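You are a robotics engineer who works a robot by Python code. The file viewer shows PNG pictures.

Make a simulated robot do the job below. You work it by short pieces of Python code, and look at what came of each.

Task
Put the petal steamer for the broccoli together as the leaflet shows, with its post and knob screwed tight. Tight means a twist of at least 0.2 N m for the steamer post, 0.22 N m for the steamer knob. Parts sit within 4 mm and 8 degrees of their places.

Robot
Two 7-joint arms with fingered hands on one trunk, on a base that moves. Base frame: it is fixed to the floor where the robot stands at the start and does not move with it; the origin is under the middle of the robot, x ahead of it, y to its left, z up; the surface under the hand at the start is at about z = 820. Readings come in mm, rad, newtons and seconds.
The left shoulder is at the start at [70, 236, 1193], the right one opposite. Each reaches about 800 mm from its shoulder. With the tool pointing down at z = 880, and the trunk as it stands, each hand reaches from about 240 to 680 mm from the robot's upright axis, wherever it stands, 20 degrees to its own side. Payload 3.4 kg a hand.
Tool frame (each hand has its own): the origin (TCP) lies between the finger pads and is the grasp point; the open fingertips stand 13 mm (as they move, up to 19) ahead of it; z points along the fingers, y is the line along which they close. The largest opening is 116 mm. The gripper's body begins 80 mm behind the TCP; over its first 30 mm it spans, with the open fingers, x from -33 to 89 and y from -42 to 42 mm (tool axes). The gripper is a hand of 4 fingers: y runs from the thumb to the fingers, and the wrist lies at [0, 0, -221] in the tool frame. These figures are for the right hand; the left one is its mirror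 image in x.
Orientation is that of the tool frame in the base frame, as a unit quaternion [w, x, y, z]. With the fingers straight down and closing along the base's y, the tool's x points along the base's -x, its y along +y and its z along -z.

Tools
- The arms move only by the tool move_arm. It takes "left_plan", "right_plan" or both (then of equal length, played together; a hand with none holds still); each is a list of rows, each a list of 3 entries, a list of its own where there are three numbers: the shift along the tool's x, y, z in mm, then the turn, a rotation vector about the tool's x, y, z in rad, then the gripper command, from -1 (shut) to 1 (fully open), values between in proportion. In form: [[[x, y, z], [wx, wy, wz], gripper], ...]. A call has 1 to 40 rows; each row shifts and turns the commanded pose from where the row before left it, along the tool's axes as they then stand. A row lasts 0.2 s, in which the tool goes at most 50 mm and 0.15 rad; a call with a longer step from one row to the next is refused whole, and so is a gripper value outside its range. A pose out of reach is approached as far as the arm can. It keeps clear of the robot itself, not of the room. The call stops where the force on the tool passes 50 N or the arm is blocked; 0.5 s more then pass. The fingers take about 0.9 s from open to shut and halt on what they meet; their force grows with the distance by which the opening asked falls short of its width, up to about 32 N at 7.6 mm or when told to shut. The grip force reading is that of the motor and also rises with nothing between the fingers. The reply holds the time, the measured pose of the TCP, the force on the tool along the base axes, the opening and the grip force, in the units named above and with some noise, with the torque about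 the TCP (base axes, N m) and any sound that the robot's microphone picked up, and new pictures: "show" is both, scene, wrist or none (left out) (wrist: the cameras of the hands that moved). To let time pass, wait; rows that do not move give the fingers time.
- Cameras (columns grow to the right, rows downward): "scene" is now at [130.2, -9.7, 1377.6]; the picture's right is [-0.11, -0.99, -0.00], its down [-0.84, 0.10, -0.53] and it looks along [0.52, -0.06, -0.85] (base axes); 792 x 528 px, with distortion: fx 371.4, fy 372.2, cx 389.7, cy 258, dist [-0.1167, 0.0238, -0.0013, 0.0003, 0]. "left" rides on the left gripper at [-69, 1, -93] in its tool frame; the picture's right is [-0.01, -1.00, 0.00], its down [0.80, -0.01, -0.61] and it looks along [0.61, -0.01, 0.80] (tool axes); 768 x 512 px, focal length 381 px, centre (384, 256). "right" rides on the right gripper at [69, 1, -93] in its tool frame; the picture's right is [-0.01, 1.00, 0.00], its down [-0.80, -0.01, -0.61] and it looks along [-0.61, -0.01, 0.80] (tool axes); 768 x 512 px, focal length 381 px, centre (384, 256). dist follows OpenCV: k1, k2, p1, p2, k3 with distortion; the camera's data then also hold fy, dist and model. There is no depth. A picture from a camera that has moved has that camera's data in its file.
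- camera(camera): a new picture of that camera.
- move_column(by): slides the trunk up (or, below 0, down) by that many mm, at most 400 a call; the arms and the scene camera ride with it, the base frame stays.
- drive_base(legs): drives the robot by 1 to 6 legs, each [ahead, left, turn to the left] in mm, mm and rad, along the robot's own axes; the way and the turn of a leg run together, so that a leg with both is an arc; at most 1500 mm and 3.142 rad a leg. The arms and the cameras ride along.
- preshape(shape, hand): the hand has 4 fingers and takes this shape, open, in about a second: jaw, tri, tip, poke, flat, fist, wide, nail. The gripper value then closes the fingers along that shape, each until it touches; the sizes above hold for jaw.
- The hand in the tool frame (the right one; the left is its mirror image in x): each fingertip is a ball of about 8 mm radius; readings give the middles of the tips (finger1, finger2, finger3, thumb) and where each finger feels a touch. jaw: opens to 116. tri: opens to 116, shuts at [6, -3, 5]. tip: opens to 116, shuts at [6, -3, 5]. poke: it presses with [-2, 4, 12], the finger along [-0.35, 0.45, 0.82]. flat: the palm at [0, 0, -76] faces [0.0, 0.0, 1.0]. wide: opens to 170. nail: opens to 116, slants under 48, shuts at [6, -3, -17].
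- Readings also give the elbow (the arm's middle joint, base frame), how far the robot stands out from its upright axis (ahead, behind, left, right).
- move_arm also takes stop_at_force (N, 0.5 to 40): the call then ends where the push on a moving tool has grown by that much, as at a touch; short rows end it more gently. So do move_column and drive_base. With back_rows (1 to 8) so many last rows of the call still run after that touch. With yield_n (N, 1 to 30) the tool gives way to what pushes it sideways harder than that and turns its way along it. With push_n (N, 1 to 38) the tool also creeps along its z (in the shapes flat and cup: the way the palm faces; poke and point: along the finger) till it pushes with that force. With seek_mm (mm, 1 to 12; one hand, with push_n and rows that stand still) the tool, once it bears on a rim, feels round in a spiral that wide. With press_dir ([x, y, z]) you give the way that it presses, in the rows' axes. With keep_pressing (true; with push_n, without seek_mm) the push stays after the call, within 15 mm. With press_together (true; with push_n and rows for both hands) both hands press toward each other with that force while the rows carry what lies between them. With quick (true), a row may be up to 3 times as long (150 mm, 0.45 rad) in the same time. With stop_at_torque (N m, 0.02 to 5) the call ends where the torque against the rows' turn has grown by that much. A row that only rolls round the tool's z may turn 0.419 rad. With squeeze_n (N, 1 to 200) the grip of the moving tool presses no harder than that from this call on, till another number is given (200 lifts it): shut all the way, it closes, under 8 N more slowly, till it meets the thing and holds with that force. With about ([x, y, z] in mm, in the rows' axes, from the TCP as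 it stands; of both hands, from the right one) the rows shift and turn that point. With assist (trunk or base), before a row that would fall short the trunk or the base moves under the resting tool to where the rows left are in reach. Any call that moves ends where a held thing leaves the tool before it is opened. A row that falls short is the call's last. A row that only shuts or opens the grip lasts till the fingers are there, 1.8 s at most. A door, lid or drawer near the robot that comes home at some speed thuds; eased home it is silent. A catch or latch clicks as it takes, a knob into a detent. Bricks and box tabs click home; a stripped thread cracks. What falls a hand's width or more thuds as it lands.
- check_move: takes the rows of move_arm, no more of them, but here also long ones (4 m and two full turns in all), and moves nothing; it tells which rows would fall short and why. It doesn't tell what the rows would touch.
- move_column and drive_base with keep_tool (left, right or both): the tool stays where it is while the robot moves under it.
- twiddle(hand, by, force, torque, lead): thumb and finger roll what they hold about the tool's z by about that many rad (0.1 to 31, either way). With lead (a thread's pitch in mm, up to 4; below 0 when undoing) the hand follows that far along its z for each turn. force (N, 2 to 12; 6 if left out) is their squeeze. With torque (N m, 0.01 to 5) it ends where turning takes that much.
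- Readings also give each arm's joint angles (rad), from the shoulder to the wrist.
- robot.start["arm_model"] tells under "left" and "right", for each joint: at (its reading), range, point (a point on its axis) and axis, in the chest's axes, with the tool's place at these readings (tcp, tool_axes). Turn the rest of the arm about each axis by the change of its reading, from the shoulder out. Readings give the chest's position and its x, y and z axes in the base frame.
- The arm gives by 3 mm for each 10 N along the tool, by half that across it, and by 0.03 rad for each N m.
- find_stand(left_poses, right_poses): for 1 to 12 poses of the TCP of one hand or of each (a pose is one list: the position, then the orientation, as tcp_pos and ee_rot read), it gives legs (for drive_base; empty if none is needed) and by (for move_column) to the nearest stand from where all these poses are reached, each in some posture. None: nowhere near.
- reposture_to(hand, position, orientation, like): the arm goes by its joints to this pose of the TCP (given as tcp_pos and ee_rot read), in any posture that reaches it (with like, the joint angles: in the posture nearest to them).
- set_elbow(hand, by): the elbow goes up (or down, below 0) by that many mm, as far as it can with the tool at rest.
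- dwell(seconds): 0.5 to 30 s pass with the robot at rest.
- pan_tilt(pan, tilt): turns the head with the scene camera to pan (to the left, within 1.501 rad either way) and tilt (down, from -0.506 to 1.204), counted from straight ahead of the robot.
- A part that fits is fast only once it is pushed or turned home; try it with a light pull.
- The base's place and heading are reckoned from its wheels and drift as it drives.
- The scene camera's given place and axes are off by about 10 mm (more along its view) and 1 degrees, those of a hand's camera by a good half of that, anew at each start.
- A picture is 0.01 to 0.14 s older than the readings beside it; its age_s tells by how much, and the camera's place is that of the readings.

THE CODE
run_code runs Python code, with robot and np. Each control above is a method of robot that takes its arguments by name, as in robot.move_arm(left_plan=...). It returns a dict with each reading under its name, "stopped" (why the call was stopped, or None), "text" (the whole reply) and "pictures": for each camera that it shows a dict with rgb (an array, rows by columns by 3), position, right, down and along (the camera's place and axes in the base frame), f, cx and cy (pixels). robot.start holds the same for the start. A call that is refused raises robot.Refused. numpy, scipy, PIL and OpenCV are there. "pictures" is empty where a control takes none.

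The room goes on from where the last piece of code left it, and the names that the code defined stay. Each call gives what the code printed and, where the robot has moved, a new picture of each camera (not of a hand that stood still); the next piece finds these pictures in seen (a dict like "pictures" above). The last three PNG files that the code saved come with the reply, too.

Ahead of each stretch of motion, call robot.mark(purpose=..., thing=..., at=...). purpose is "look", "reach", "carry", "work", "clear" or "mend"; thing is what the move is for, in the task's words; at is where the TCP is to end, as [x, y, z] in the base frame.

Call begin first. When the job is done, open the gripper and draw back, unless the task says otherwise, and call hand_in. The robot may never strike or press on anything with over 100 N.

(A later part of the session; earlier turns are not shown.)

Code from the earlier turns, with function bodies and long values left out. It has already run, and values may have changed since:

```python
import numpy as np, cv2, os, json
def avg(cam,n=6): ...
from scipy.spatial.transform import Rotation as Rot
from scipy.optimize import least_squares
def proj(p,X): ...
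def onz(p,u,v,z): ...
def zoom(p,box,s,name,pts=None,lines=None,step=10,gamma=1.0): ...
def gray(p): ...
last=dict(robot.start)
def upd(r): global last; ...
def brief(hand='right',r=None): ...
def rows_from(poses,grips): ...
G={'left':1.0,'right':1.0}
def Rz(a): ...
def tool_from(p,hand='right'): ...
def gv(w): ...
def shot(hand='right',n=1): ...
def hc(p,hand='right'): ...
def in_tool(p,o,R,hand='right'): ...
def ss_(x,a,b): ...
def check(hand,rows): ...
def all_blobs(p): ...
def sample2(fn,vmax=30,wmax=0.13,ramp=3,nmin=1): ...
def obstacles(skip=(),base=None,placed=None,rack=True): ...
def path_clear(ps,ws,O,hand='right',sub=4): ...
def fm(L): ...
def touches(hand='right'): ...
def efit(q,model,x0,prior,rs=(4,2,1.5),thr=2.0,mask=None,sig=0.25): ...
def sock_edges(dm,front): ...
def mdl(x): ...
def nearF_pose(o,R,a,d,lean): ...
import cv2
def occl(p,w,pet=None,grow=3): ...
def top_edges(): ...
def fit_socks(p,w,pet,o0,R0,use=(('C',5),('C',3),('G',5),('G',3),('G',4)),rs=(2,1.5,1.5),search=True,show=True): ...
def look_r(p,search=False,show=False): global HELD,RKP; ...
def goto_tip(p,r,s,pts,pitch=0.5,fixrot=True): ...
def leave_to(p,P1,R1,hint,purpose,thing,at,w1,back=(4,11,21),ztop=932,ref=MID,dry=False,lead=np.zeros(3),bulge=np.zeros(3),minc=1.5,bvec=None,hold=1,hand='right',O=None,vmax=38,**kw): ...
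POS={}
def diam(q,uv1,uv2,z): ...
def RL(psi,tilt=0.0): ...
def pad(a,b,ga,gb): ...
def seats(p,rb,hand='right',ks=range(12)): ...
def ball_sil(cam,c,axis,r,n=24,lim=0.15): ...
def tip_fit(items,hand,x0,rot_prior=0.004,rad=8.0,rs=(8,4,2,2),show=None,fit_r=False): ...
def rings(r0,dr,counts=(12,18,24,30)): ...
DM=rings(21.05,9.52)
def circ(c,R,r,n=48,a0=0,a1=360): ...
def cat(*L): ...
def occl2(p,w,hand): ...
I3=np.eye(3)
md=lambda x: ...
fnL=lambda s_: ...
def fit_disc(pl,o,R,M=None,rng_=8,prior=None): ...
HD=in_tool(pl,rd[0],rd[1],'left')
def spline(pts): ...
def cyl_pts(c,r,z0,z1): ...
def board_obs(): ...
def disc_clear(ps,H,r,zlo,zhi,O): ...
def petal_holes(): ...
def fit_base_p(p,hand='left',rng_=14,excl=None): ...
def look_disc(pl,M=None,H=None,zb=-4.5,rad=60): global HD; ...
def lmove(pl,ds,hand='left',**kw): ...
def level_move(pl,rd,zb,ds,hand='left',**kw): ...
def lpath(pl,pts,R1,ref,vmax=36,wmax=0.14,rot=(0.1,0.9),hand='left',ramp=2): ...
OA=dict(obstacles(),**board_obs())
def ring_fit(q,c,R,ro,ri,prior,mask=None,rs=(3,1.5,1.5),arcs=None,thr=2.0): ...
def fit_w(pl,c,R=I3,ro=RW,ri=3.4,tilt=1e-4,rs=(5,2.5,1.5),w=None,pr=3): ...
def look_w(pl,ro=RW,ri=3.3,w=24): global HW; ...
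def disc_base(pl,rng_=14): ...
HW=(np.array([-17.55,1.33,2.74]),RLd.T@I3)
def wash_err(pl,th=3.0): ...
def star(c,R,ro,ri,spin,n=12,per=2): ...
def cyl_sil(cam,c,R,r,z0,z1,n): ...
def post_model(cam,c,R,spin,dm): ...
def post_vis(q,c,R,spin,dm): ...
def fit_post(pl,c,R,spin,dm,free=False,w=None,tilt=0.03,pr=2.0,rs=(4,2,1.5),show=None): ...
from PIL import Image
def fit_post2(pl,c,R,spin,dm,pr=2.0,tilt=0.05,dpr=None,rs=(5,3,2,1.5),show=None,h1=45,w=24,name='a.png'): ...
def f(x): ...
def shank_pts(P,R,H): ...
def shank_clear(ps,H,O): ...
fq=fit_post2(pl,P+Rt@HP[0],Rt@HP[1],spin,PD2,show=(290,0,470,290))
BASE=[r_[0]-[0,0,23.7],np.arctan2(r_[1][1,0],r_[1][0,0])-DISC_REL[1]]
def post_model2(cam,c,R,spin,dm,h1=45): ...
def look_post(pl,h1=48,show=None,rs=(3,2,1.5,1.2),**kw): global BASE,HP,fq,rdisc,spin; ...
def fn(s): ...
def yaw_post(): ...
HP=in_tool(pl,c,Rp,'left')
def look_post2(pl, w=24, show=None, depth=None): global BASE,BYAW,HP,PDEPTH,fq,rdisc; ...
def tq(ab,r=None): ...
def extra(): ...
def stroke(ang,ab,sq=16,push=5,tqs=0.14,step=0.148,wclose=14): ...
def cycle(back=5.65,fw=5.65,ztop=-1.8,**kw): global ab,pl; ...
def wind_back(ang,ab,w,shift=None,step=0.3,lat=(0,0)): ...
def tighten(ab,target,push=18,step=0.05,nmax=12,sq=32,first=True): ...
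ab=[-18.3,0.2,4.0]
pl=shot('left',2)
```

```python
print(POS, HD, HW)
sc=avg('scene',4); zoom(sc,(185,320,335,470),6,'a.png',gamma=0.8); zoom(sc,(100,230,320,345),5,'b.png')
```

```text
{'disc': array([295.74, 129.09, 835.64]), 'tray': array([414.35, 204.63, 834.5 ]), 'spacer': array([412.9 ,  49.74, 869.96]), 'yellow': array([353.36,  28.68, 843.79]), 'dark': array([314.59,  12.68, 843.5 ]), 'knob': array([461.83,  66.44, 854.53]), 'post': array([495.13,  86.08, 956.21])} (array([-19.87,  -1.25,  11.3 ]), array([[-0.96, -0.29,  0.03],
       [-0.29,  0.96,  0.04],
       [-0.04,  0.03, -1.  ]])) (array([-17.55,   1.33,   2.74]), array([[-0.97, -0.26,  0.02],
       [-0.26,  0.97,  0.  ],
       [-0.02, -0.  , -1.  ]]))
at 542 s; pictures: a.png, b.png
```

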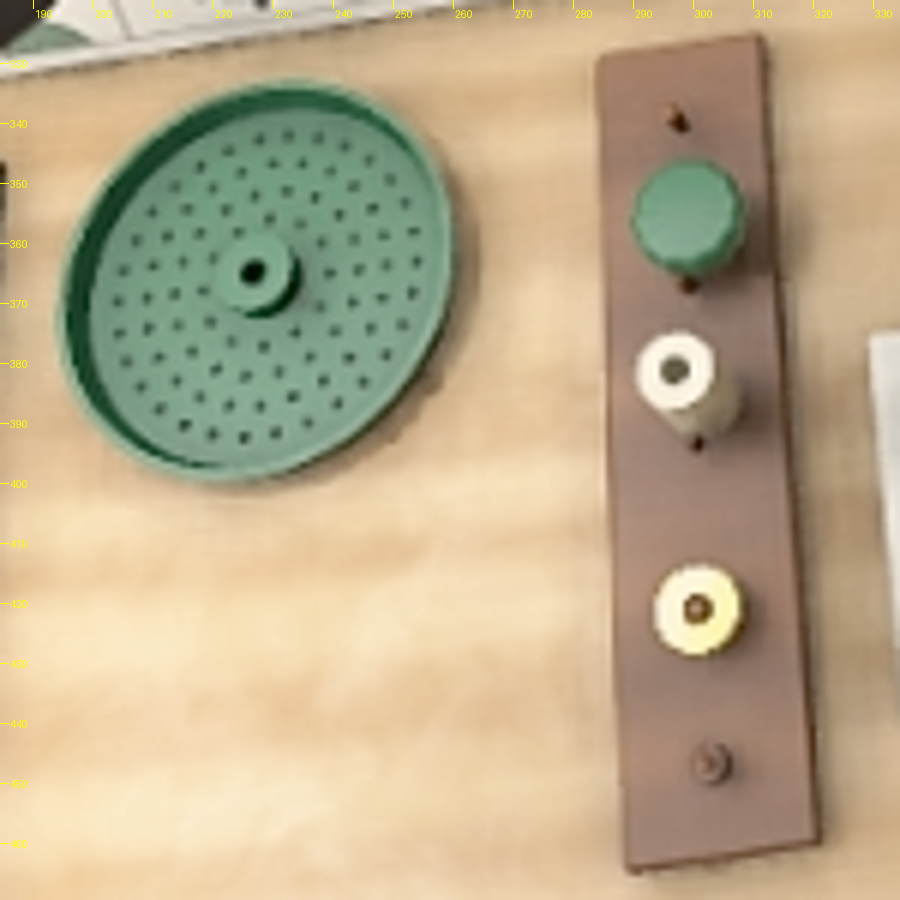

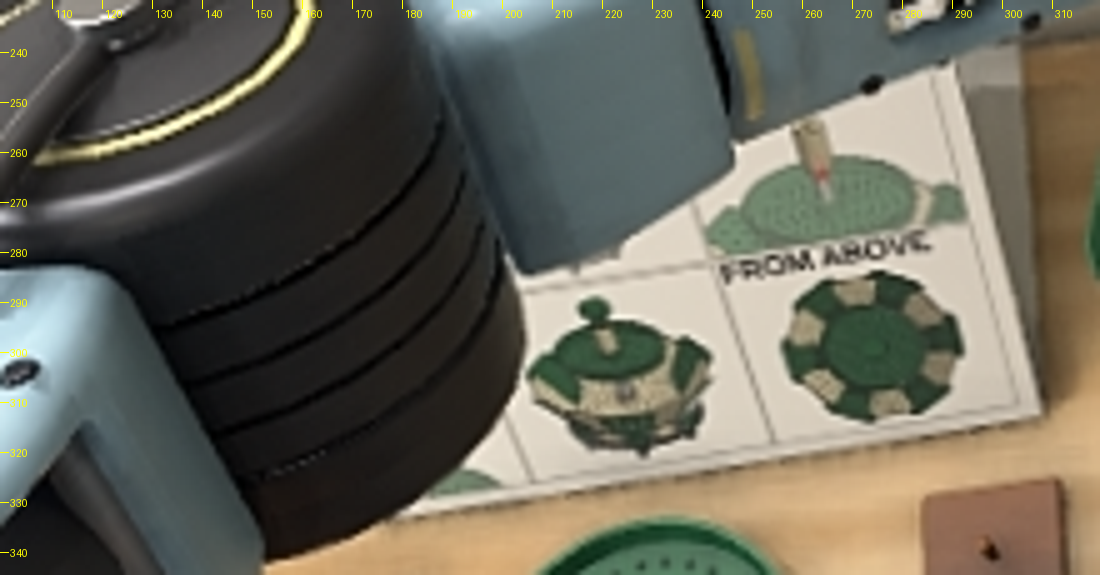

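```python
robot.mark(purpose='clear',thing='steamer post',at=[616,-39,1027])
upd(robot.move_arm(left_plan=[[[0,0,0],[0,0,-0.015],G['left']]]*2+[[[0,0,0],[0,0,0],G['left']]]*2,about=ab,push_n=1)); brief('left'); print(tq(ab))
shot('left'); pl=shot('left',1); look_post2(pl)
P,Rt=tool_from(pl,'left'); pin=np.array([-18.7,0,4.4]); R1=RL(np.radians(15)); p0=P+Rt@pin
tip=fq[0]+[0,0,66.6]; tgt=tip+[0,0,17]; rv=Rot.from_matrix(R1@Rt.T).as_rotvec(); print(rv,tip)
def fn(s):
    R=Rot.from_rotvec(rv*ss_(s,0.05,1)).as_matrix()@Rt; return p0+(tgt-p0)*s-R@pin,R
ps=[(P,Rt)]*2+sample2(fn,vmax=25,wmax=0.145,ramp=1); G['left']=gv(44)
rows=rows_from(ps,[G['left']]*len(ps)); t=check('left',rows); print(len(rows),t[:60])
if 'short' not in t and abs(last['left_contact_force'][2])<4:
    upd(robot.move_arm(left_plan=rows)); brief('left'); shot('left'); pl=shot('left',4); look_post2(pl,w=44,show=(300,40,460,220))
```

```text
t 543.0 stop None P [639.8, -52.7, 935.4] F [-1.4, 1.0, 1.9] T [0.03, 0.02, 0.1] open 19.9 gf 32.3
   q [1.239, -0.056, -1.662, 0.977, -1.815, 1.337, 1.089] chest [169.9, -191.3, 1327.4] ['left_touch: [[-18.3, 13.0, 4.1], -, -, [-17.9, -12.3, 3.4]]']
0.084
post in tool [-16.84   0.2   -6.21] [-0.01  0.   -1.  ] tilt [-0.01 -0.04] spin 14.7 111 0.43 | bottom-stud [ -0.27  -0.2  -12.47] base [633.  -37.  842.8] disc yaw -24.46 52 petal yaw -22.89 45
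[-0.01  0.   -1.71] [ 632.75  -37.24 1007.09]
16 every row is in reach
left fingertips at the last pose, as n
t 547.7 stop None P [616.0, -41.3, 1028.6] F [0.3, -0.1, -0.8] T [-0.05, 0.04, -0.01] open 44.2 gf 0.1
   q [1.44, 0.133, -1.644, 1.346, -1.674, 1.45, -0.478] chest [170.2, -191.1, 1327.6] []
post in tool [-18.37  -1.64  87.65] [ 0.01 -0.   -1.  ] tilt [-0.35 -0.05] spin 14.6 117 0.56 | bottom-stud [  0.21  -0.39 -12.85] base [634.  -38.  842.7] disc yaw -24.44 58 petal yaw -23.01 77
at 548 s; pictures: scene, left, a.png
```

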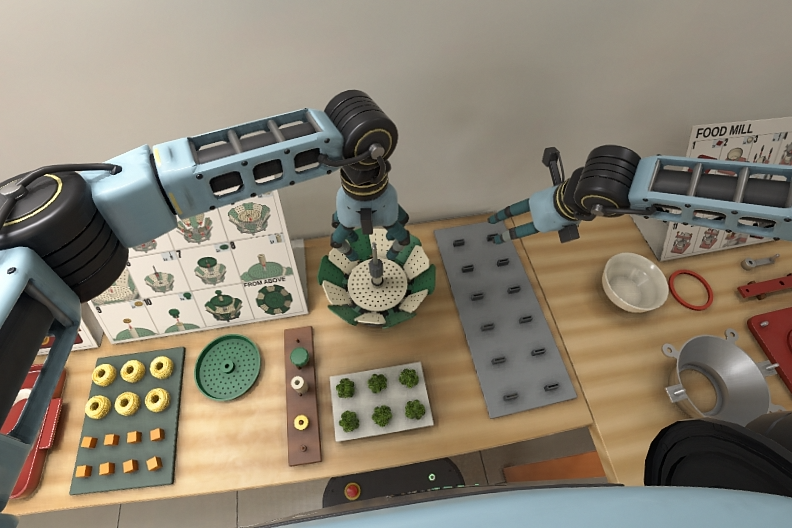

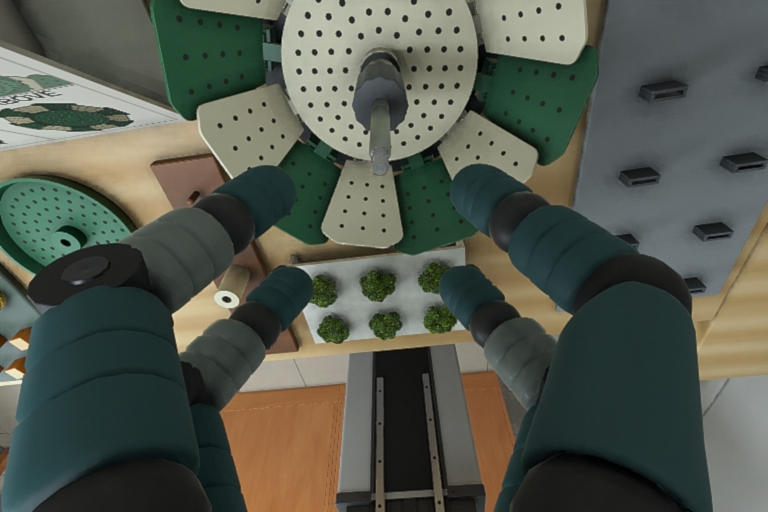

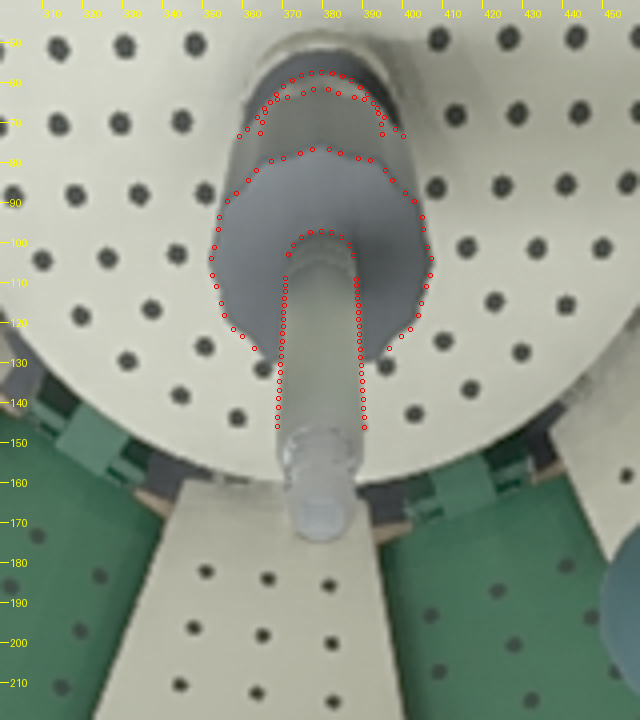

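```python
pl_ref=shot('left',6); sc_ref=avg('scene',6); look_post2(pl_ref,w=44); POSTW=(fq[0].copy(),fq[1].copy()); BASE_REF=[BASE[0].copy(),BASE[1]]
q=hc(pl_ref,'left'); print(onz(q,65,242,835),POS['tray'],onz(q,226,300,870),POS['spacer'])
zoom(pl_ref,(0,165,150,285),6,'a.png',gamma=0.7)
pl=pl_ref; P,Rt=tool_from(pl,'left'); p0=P+Rt@pin; hub=POS['tray'].copy(); R1=RL(np.radians(15)); d=hub-p0; d[2]=0
ps=lpath(pl,[p0+0.15*d+[0,0,2],p0+0.5*d+[0,0,-35],p0+0.85*d+[0,0,-105],hub+[0,0,38]],R1,pin,vmax=44,ramp=2)
O=obstacles(rack=False); O.pop('stud'); O.update({k:OA[k] for k in ('leaf','knob','spacer','tray')})
O['post']=np.concatenate([circ(POSTW[0]+[0,0,z],I3,4 if z>0 else 13,10)[0] for z in range(-30,68,4)])
print(fm(path_clear(ps,44,O,'left'))); rows=rows_from(ps,[gv(44)]*len(ps)); t=check('left',rows); print(len(rows),t[:60])
```

```text
post in tool [-18.41  -1.62  87.54] [ 0.01 -0.01 -1.  ] tilt [-0.32 -0.08] spin 14.3 117 0.56 | bottom-stud [  0.21  -0.33 -12.74] base [634.  -38.  842.7] disc yaw -24.44 58 petal yaw -23.01 77
[413.53 204.51 835.  ] [414.35 204.63 834.5 ] [411.24  50.52 870.  ] [412.9   49.74 869.96]
[(10.0, 'post', 'th.nail', 1.5), (22.2, 'tray', 'f3.nail', 11.0), (58.2, 'leaf', 'cam', 4.8), (70.7, 'knob', 'th.nail', 8.2), (71.4, 'spacer', 'f3.nail', 8.0)]
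11 every row is in reach
left fingertips at the last pose, as n
at 548 s; pictures: scene, a.png
```

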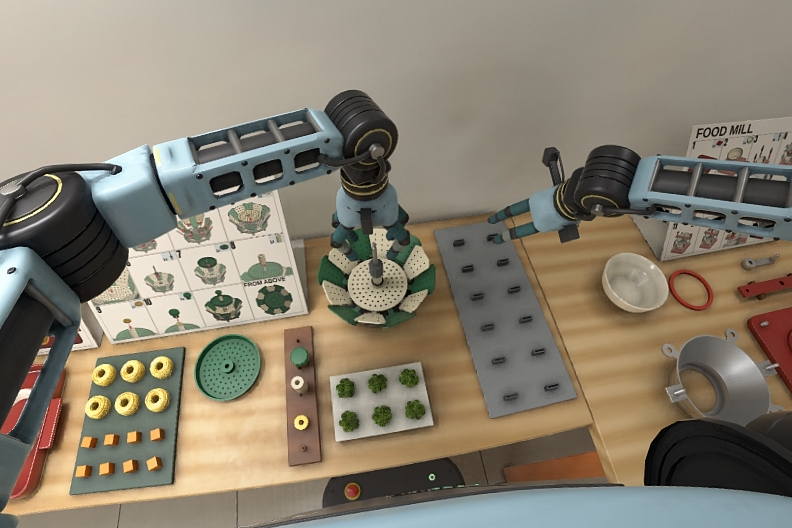

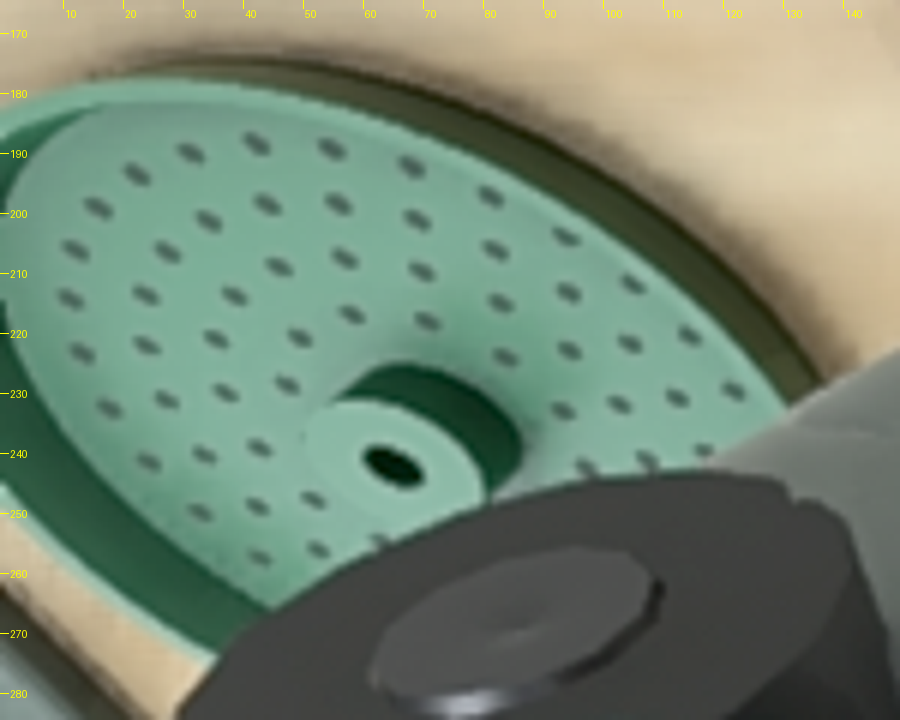

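```python
ps=lpath(pl,[p0+0.15*d+[0,0,6],p0+0.5*d+[0,0,-32],p0+0.85*d+[0,0,-105],hub+[0,0,38]],R1,pin,vmax=44,ramp=2)
rows=rows_from(ps,[gv(44)]*len(ps)); robot.mark(purpose='reach',thing='green tray',at=ps[-1][0].tolist())
upd(robot.move_arm(left_plan=rows)); brief('left'); shot('left'); pl=shot('left',4)
zoom(sc_ref,(100,235,310,345),6,'a.png',step=0); zoom(pl,(200,0,560,260),3,'b.png',gamma=0.8,step=20)
```

```text
t 551.1 stop None P [396.4, 200.1, 876.4] F [-0.1, 0.4, -0.4] T [-0.02, -0.01, -0.02] open 44.2 gf 0.0
   q [1.171, 1.133, -1.878, 1.955, -2.035, 1.033, -0.724] chest [168.3, -189.7, 1326.6] []
at 551 s; pictures: scene, left, a.png, b.png
```

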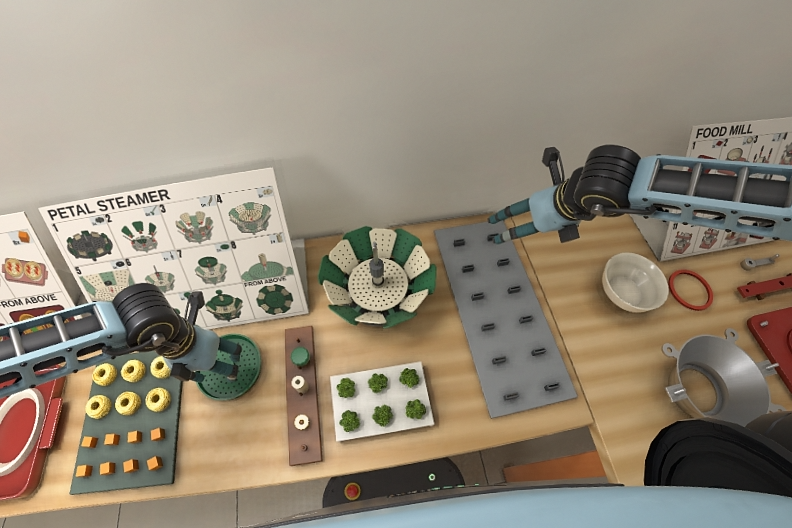

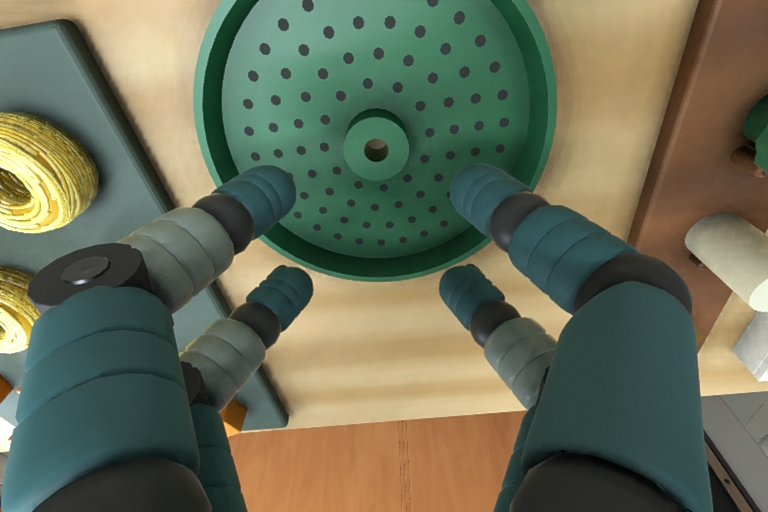

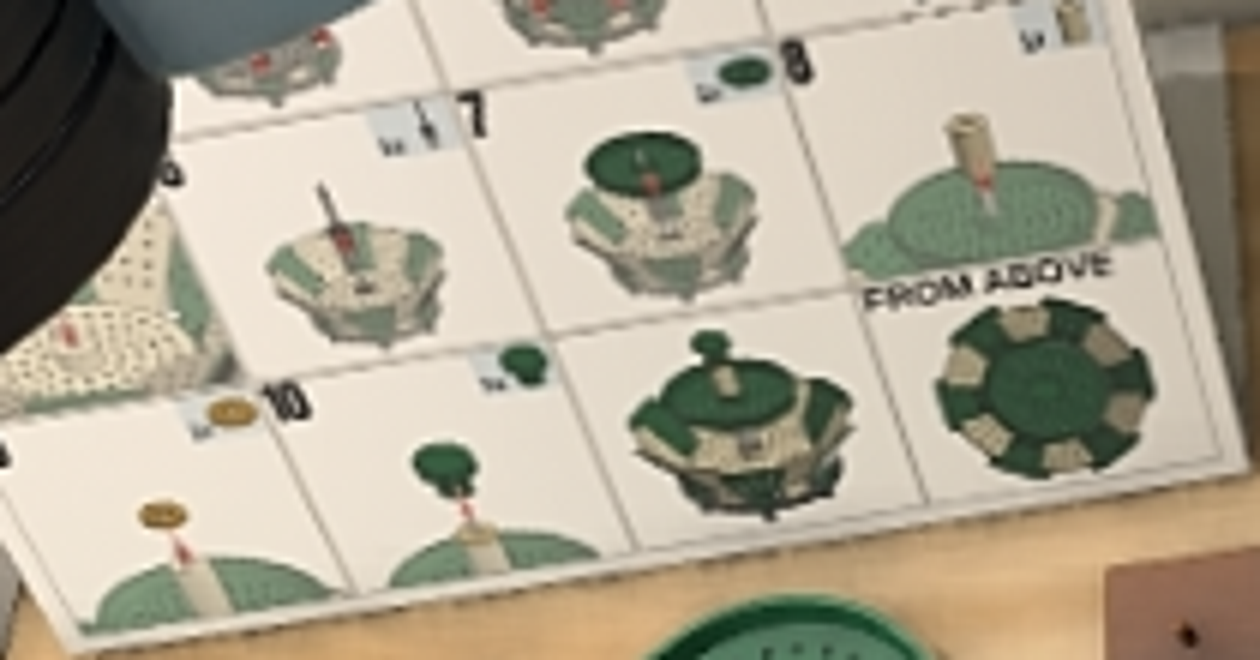

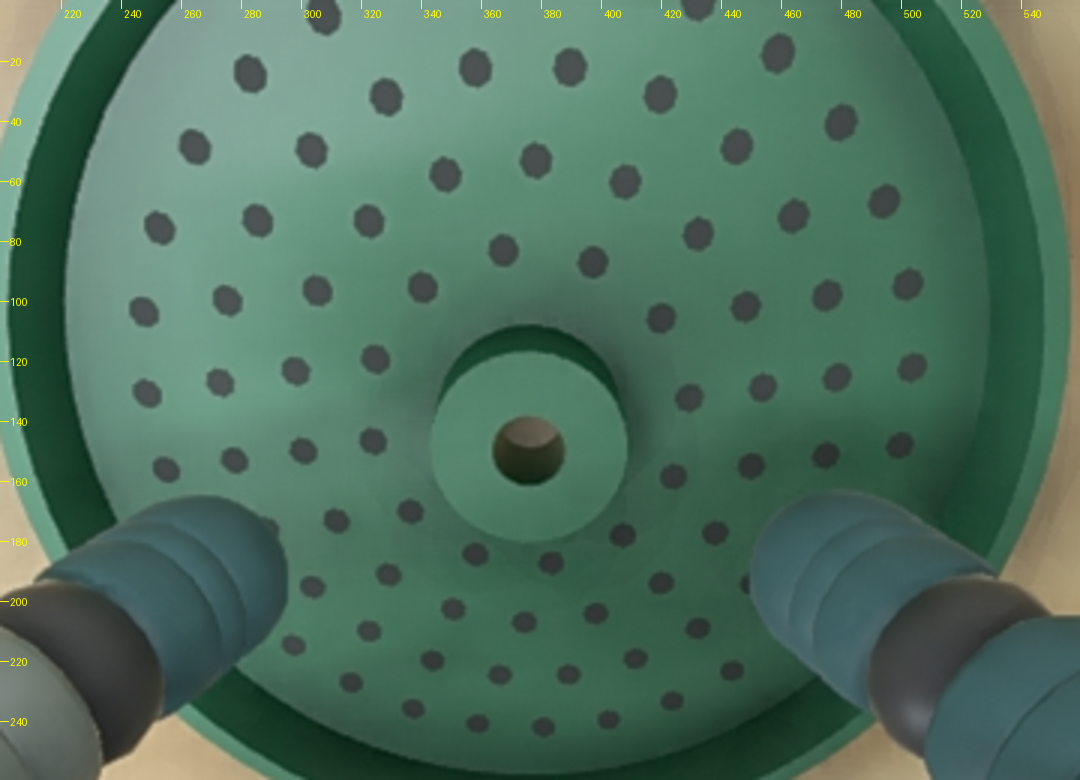

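```python
q=hc(pl,'left'); B=all_blobs(q); zf=824.5
X=np.array([onz(q,u,v,zf) for u,v,_ in B]); c0=np.r_[POS['tray'][:2],zf]; r=np.linalg.norm(X-c0,axis=1); X=X[(r>15)&(r<58)]
def f(x):
    r=np.linalg.norm(X[:,:2]-x[:2],axis=1); k=np.clip(np.round((r-x[2])/x[3]),0,3); return r-x[2]-k*x[3]
s=least_squares(f,[*c0[:2],21,10],loss='soft_l1',f_scale=0.2); print(s.x,np.std(s.fun))
r=np.linalg.norm(X[:,:2]-s.x[:2],axis=1); k=np.round((r-s.x[2])/s.x[3]); a=np.degrees(np.arctan2(*(X[:,:2]-s.x[:2]).T[::-1]))
for i in range(4): print(i,np.sort(a[k==i]).round(1))
print(np.unique(np.linalg.norm(DM,axis=1).round(2)))
```

```text
[412.42 203.91  20.85   9.45] 0.08760847481618382
0 [-157.7 -127.5  -97.5  -67.5  -37.5   -7.6   22.4   52.4   82.4  112.4  142.4  172.5]
1 [-167.5 -147.5 -127.6 -107.5  -87.5  -67.5  -47.5  -27.5   -7.5   12.5   32.5   52.4   72.4   92.4  112.4  132.5  152.4  172.5]
2 [-172.6 -157.5 -142.5 -127.5 -113.7  -82.5  -67.5  -52.5  -37.5  -22.5   -7.6    7.4   22.4   37.4   52.4   67.4   82.4   97.4  112.4  142.4  157.4
  172.4]
3 [-175.6 -163.6 -151.6 -139.6 -127.6  -79.6  -67.5  -55.5  -43.5  -31.5  -19.5   52.4   64.4   76.4   88.4  100.4  112.4  148.5  160.4  172.5]
[21.05 30.57 40.09 49.61]
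at 551 s; pictures: none, as the robot has not moved
```

```python
rt=fit_disc(pl,np.array([412.4,203.9,823.3]),Rz(np.radians(-7.5))); print(rt[0],rt[1][:,2],rt[2:])
mk=occl2(pl,44,'left'); o=rt[0]
def fit_circ(q,o,R,r,h,a0=0,a1=360,pr=(1,2),mask=None,rs=(4,2,1.5)):
    md=lambda x:circ(o+R[:,2]*(h+x[1]),R,r+x[0],40,a0,a1)
    x,n_,rms,uv=efit(q,md,np.zeros(2),np.array(pr,float),rs=rs,mask=mask,thr=1.5); return round(r+x[0],2),round(h+x[1],2),n_,round(rms,2)
res=[fit_circ(q,o,I3,12.5,11,mask=mk),fit_circ(q,o,I3,4.5,11,mask=mk),fit_circ(q,o,I3,12.5,0,-30,60,pr=(1,.01)),fit_circ(q,o,I3,4.5,-3,165,225,pr=(.01,2),rs=(2,1.5)),fit_circ(q,o,I3,63,15,mask=mk,rs=(8,4,2)),fit_circ(q,o,I3,60,15,mask=mk,rs=(8,4,2)),fit_circ(q,o,I3,60,0,mask=mk,rs=(8,4,2))]; print(res)
zoom(pl,(180,0,580,290),3,'a.png',gamma=0.8,step=20,pts=np.concatenate([proj(q,circ(o+[0,0,h],I3,r,24)[0]) for r,h,_,_ in res]))
P,Rt=tool_from(pl,'left'); print(Rt.T@(o-P))
```

```text
[411.97 203.81 823.21] [0. 0. 1.] (71, np.float64(0.041000159821270823))
[(np.float64(12.25), np.float64(10.72), 40, 0.11), (np.float64(4.49), np.float64(10.7), 40, 0.06), (np.float64(12.16), np.float64(-0.0), 40, 0.09), (np.float64(4.5), np.float64(-1.94), 40, 0.05), (np.float64(65.04), np.float64(10.85), 21, 0.12), (np.float64(60.72), np.float64(15.84), 17, 0.93), (np.float64(59.08), np.float64(0.02), 22, 0.08)]
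[-15.84  -0.32  52.74]
at 551 s; pictures: a.png
```

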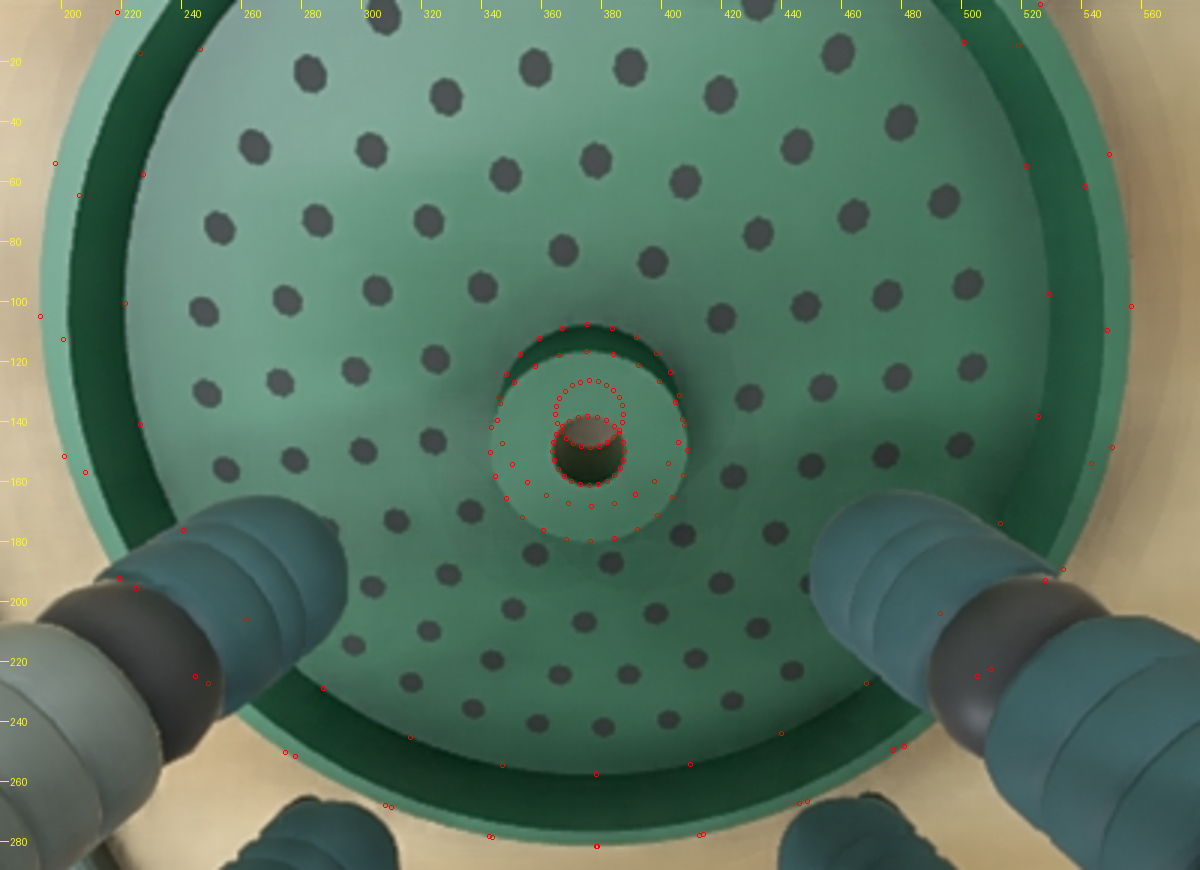

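```python
G['left']=gv(35); dd=o-(P+Rt@np.array([-18.8,0,17.0])); print(dd)
robot.mark(purpose='reach',thing='green tray',at=(P+dd).tolist())
pl=lmove(pl,[dd*[.45,.45,.25],dd*[.4,.4,.4],dd*[.15,.15,.25],dd*[0,0,.1]])
rt=fit_disc(pl,rt[0],rt[1],rng_=12); P,Rt=tool_from(pl,'left'); HD=in_tool(pl,rt[0],rt[1],'left'); print(rt[0],rt[2:],HD[0],HD[1][:,2])
```

```text
[ -2.65  -1.13 -35.75]
t 552.3 stop None P [392.8, 196.8, 841.0] F [0.2, 0.1, 0.9] T [0.01, -0.01, 0.01] open 33.3 gf 0.0
   q [1.143, 1.063, -1.948, 1.868, -2.073, 0.942, -0.691] chest [169.1, -189.6, 1326.0] []
[411.85 204.49 823.27] (57, np.float64(0.10604638797619696)) [-19.46   2.27  17.38] [-0. -0. -1.]
at 552 s; pictures: scene, left
```

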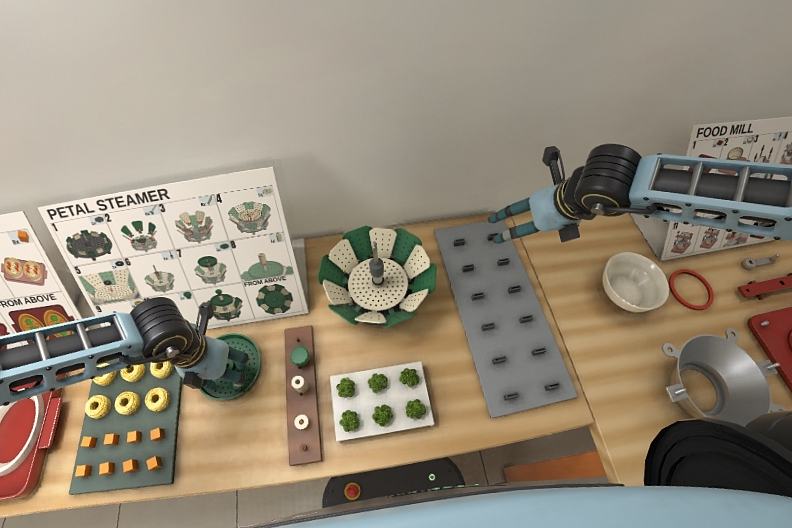

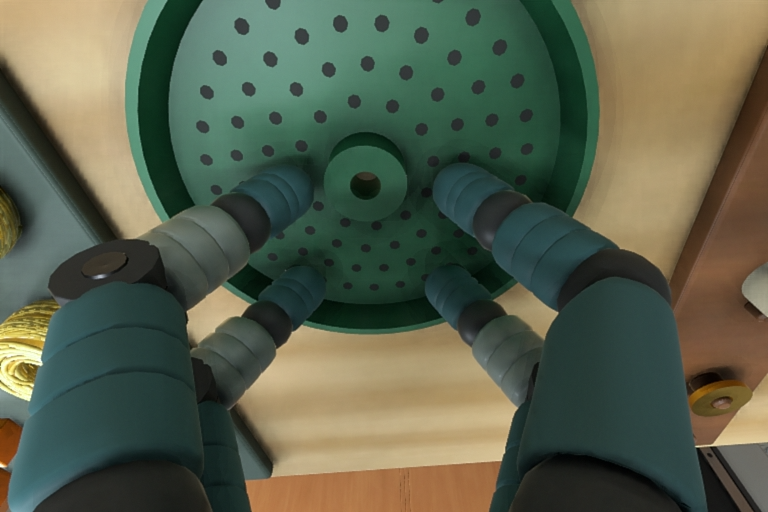

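```python
r0=[[[-0.3,1.0,1.2],[0,0,0],G['left']],[[-0.3,1.0,1.2],[0,0,0],G['left']]]
upd(robot.move_arm(left_plan=r0+[[[0,0,0],[0,0,0],G['left']]]*2,push_n=2)); brief('left')
pl=shot('left',2); rt=fit_disc(pl,rt[0],rt[1],rng_=12); HD=in_tool(pl,rt[0],rt[1],'left'); print(rt[0],rt[2:],HD[0],HD[1][:,2])
if abs(HD[0][0]+18.8)<1.5 and abs(HD[0][1])<2 and HD[0][2]<14.3:
    G['left']=gv(12)
    upd(robot.move_arm(left_plan=[[[0,0,0],[0,0,0],G['left']]]*2,push_n=2,squeeze_n=8)); brief('left')
    pl=shot('left',2); rt=fit_disc(pl,rt[0],rt[1],rng_=12); HD=in_tool(pl,rt[0],rt[1],'left'); print(rt[0],rt[2:],HD[0],HD[1][:,2],rt[1][:,2])
```

```text
t 553.4 stop None P [394.0, 199.0, 836.3] F [0.1, 0.4, 1.2] T [-0.03, -0.05, -0.04] open 33.3 gf 0.0
   q [1.136, 1.056, -1.948, 1.85, -2.072, 0.932, -0.698] chest [168.9, -189.7, 1326.0] ['left_touch: [[-14.5, 26.7, 14.3], -, -, [-17.3, -27.3, 13.8]]']
[412.35 204.58 823.38] (54, np.float64(0.11677371673113902)) [-19.21   0.48  12.85] [-0. -0. -1.]
t 554.3 stop None P [393.5, 199.7, 836.1] F [-0.2, 0.2, 0.3] T [0.09, 0.02, 0.02] open 21.6 gf 8.2
   q [1.134, 1.054, -1.95, 1.848, -2.075, 0.93, -0.696] chest [169.0, -189.7, 1326.0] ['left_touch: [[-16.1, 12.6, 4.5], -, -, [-20.1, -12.6, 2.8]]']
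[413.82 203.65 822.93] (48, np.float64(0.1205322316866425)) [-19.31  -0.15  11.86] [-0. -0. -1.] [-0. -0.  1.]
at 554 s; pictures: scene, left
```

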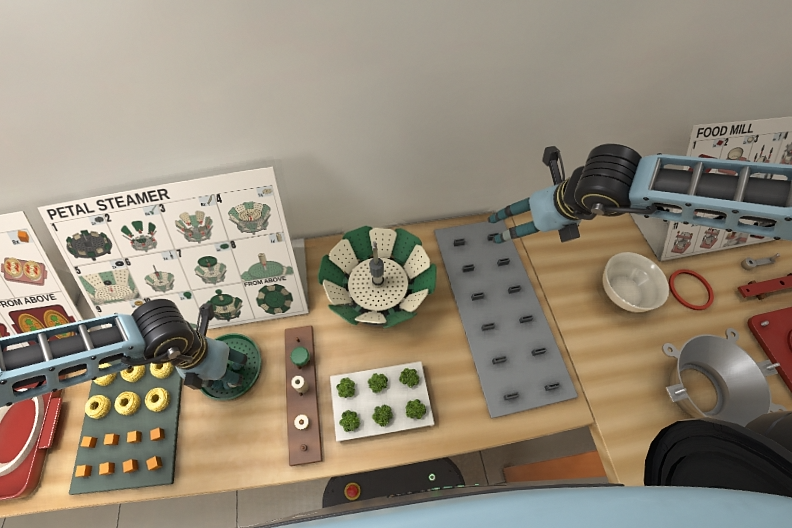

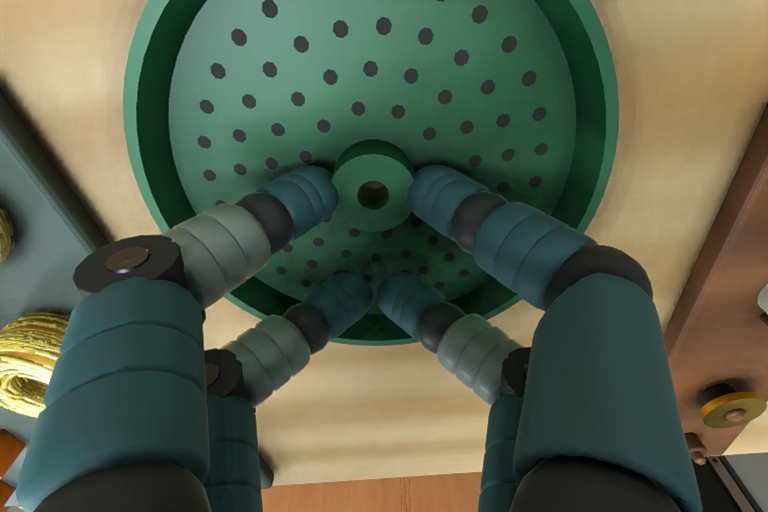

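```python
P,Rt=tool_from(pl,'left'); c0=rt[0].copy(); TIPW=POSTW[0]+POSTW[1][:,2]*66.6; print(TIPW)
tgt=TIPW+[0,0,10.5]; d=tgt-c0; H=d[2]; d[2]=0
R1=Rot.from_rotvec(np.cross(rt[1][:,2],[0,0,1.])).as_matrix()@Rt
ps=lpath(pl,[c0+[0,0,25],c0+0.04*d+[0,0,90],c0+0.22*d+[0,0,165],c0+0.5*d+[0,0,H+6],c0+0.8*d+[0,0,H+6],tgt],R1,HD[0],vmax=32,ramp=3)
O.pop('tray',None)
print(disc_clear(ps,HD,65.5,-3,11,O),fm(path_clear(ps,22,O,'left')))
rows=rows_from(ps,[G['left']]*len(ps)); t=check('left',rows); print(len(rows),t[:60])
```

```text
[ 633.54  -38.48 1006.72]
[(8.1, 'post', 18), (21.2, 'leaf', 0.3), (60.2, 'knob', 3.3), (73.4, 'spacer', 3.7), (105.9, 'P6', 9.3), (107.5, 'P5', 9.7)] [(10.3, 'post', 'th.nail', 16.5), (53.3, 'leaf', 'cam', 0.0), (71.4, 'knob', 'th.prox', 0.0), (80.3, 'spacer', 'f3.prox', 0.0), (109.6, 'P6', 'f2.nail', 14.2)]
18 every row is in reach
left fingertips at the last pose, as n
at 554 s; pictures: scene
```

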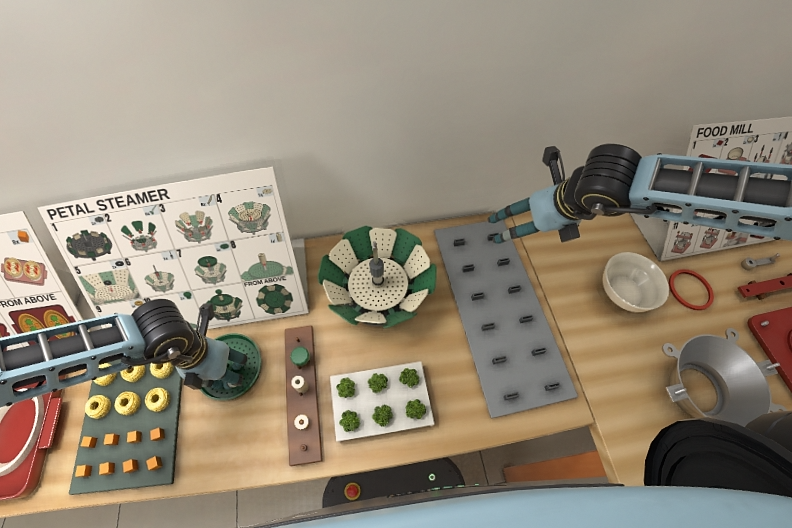

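```python
ps=lpath(pl,[c0+[0,0,25],c0+0.04*d+[0,0,90],c0+0.22*d+[0,0,160],c0+0.48*d+[0,0,H-1],c0+0.70*d+[0,0,H+4]],R1,HD[0],vmax=30,ramp=3)
print(disc_clear(ps,HD,65.5,-3,11,O)); rows=rows_from(ps,[G['left']]*len(ps))
robot.mark(purpose='carry',thing='green tray',at=(tgt-R1@HD[0]).tolist())
upd(robot.move_arm(left_plan=rows)); brief('left'); shot('left'); pl=shot('left',4); P,Rt=tool_from(pl,'left')
rt=fit_disc(pl,P+Rt@HD[0],Rt@HD[1],rng_=12); HD=in_tool(pl,rt[0],rt[1],'left'); print(rt[0],rt[2:],HD[0],HD[1][:,2],np.degrees(rt[1][:2,2]))
print(fit_base_p(pl,excl=(rt[0],70)))
```

```text
[(21.2, 'leaf', 0.3), (31.3, 'post', 15), (60.0, 'knob', 3.3), (73.6, 'spacer', 3.7), (99.9, 'P6', 9.7), (101.3, 'P5', 10.3)]
t 558.7 stop None P [548.6, 31.0, 1035.1] F [-0.6, -0.3, -1.3] T [0.0, 0.01, 0.03] open 21.4 gf 7.9
   q [1.471, 0.501, -1.658, 1.772, -1.688, 1.452, -0.421] chest [169.9, -190.4, 1324.2] ['left_touch: [[-18.0, 11.7, 4.0], -, -, [-20.2, -12.0, 3.1]]']
[ 568.87   37.21 1023.03] (49, np.float64(0.06985229482805412)) [-19.39  -0.06  11.88] [-0.01  0.01 -1.  ] [0.09 0.5 ]
(array([634.54, -36.89, 843.1 ]), array([[ 0.92,  0.39, -0.  ],
       [-0.39,  0.92,  0.  ],
       [ 0.  , -0.  ,  1.  ]]), 15, np.float64(0.05234997319638544))
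at 559 s; pictures: scene, left
```

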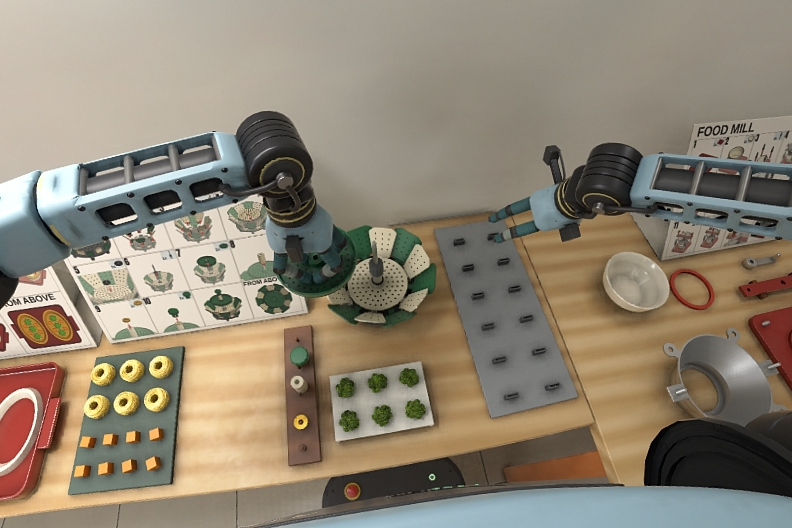

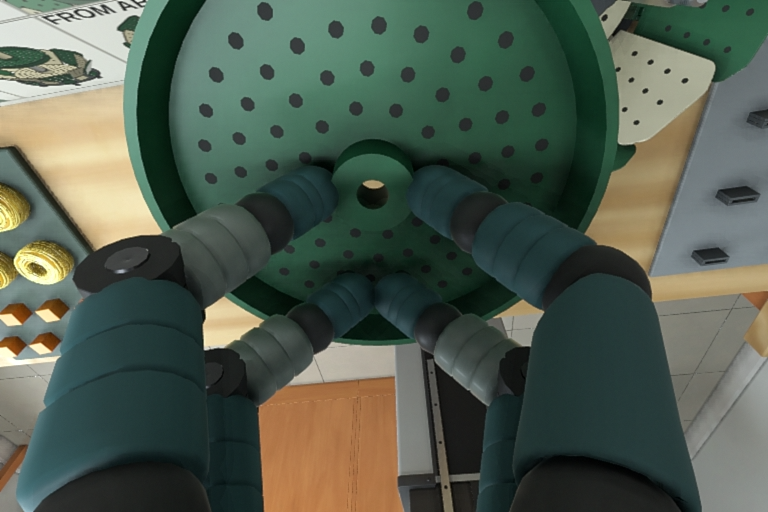

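```python
tgt=TIPW+[0,0,8.0]; dd=tgt-rt[0]; print(dd)
wt=np.array([.1,.22,.28,.24,.12,.04]); wz=np.array([0,.05,.15,.25,.3,.25])
pl=level_move(pl,rt,0,[np.r_[dd[:2]*a,dd[2]*b] for a,b in zip(wt,wz)]); pl=shot('left',6); P,Rt=tool_from(pl,'left')
rt=fit_disc(pl,P+Rt@HD[0],Rt@HD[1],rng_=12); HD=in_tool(pl,rt[0],rt[1],'left'); print(rt[0]-TIPW,rt[2:],HD[0],np.degrees(rt[1][:2,2]))
def register(pl,pr_,boxes,show=None):
    # camera shift of pl against the reference picture, from static things of known height
    q=hc(pl,'left'); q0=hc(pr_,'left'); g=cv2.GaussianBlur(gray(pl).astype(np.float32),(0,0),0.7); g0=cv2.GaussianBlur(gray(pr_).astype(np.float32),(0,0),0.7); Xs=[];U=[]
    for (u,v,hw,z) in boxes:
        X=onz(q0,u,v,z); u1=proj(q,X[None])[0]; iu,iv=int(round(u1[0])),int(round(u1[1])); m=7
        if iu-hw-m<0 or iu+hw+m>767 or iv-hw-m<0: continue
        T=g0[v-hw:v+hw+1,u-hw:u+hw+1]; S=g[iv-hw-m:iv+hw+m+1,iu-hw-m:iu+hw+m+1]; C=cv2.matchTemplate(S,T,cv2.TM_CCOEFF_NORMED); j,i=np.unravel_index(C.argmax(),C.shape)
        if C.max()<0.88 or min(i,j)<1 or max(i,j)>2*m-1: print('skip',u,v,round(C.max(),2)); continue
        A=np.array([[1,x,y,x*x,x*y,y*y] for y in (-1,0,1) for x in (-1,0,1)],float); co=np.linalg.lstsq(A,C[j-1:j+2,i-1:i+2].ravel(),rcond=None)[0]
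        off=-np.linalg.solve([[2*co[3],co[4]],[co[4],2*co[5]]],co[1:3]); Xs.append(X); U.append([iu+i-m+off[0],iv+j-m+off[1]])
    Xs=np.array(Xs); U=np.array(U); cam=np.array(q['position'])
    Tf=lambda x,X:cam+(X-cam)@Rot.from_rotvec(x[3:]).as_matrix().T+x[:3]
    s=least_squares(lambda x:np.r_[((proj(q,Tf(x,Xs))-U)/0.15).ravel(),x[:3]/1.5,x[3:]/0.004],np.zeros(6),loss='soft_l1',x_scale=[1,1,1,.004,.004,.004])
    print(len(Xs),'marks, rms',round(np.std(s.fun[:-6])*.15,2),s.x[:3].round(2),(s.x[3:]*1000).round(1)); return lambda X:Tf(s.x,np.array(X))
zoom(pl,(340,150,410,230),8,'a.png',gamma=0.6)
Image.fromarray(np.vstack([pl_ref['rgb'],pl['rgb']])).save('b.png')
```

```text
[ 64.67 -75.68  -8.31]
t 560.4 stop None P [612.8, -45.2, 1026.3] F [0.6, -0.4, -0.3] T [0.03, 0.03, 0.01] open 21.4 gf 8.0
   q [1.445, 0.124, -1.649, 1.361, -1.684, 1.456, -0.454] chest [170.3, -190.9, 1324.2] ['left_touch: [[-17.8, 11.8, 3.5], -, -, [-20.6, -11.1, 2.5]]']
[-0.24 -1.78  6.72] (49, np.float64(0.09380223164870524)) [-19.41  -0.03  11.9 ] [0.05 0.02]
at 560 s; pictures: scene, left, a.png, b.png
```

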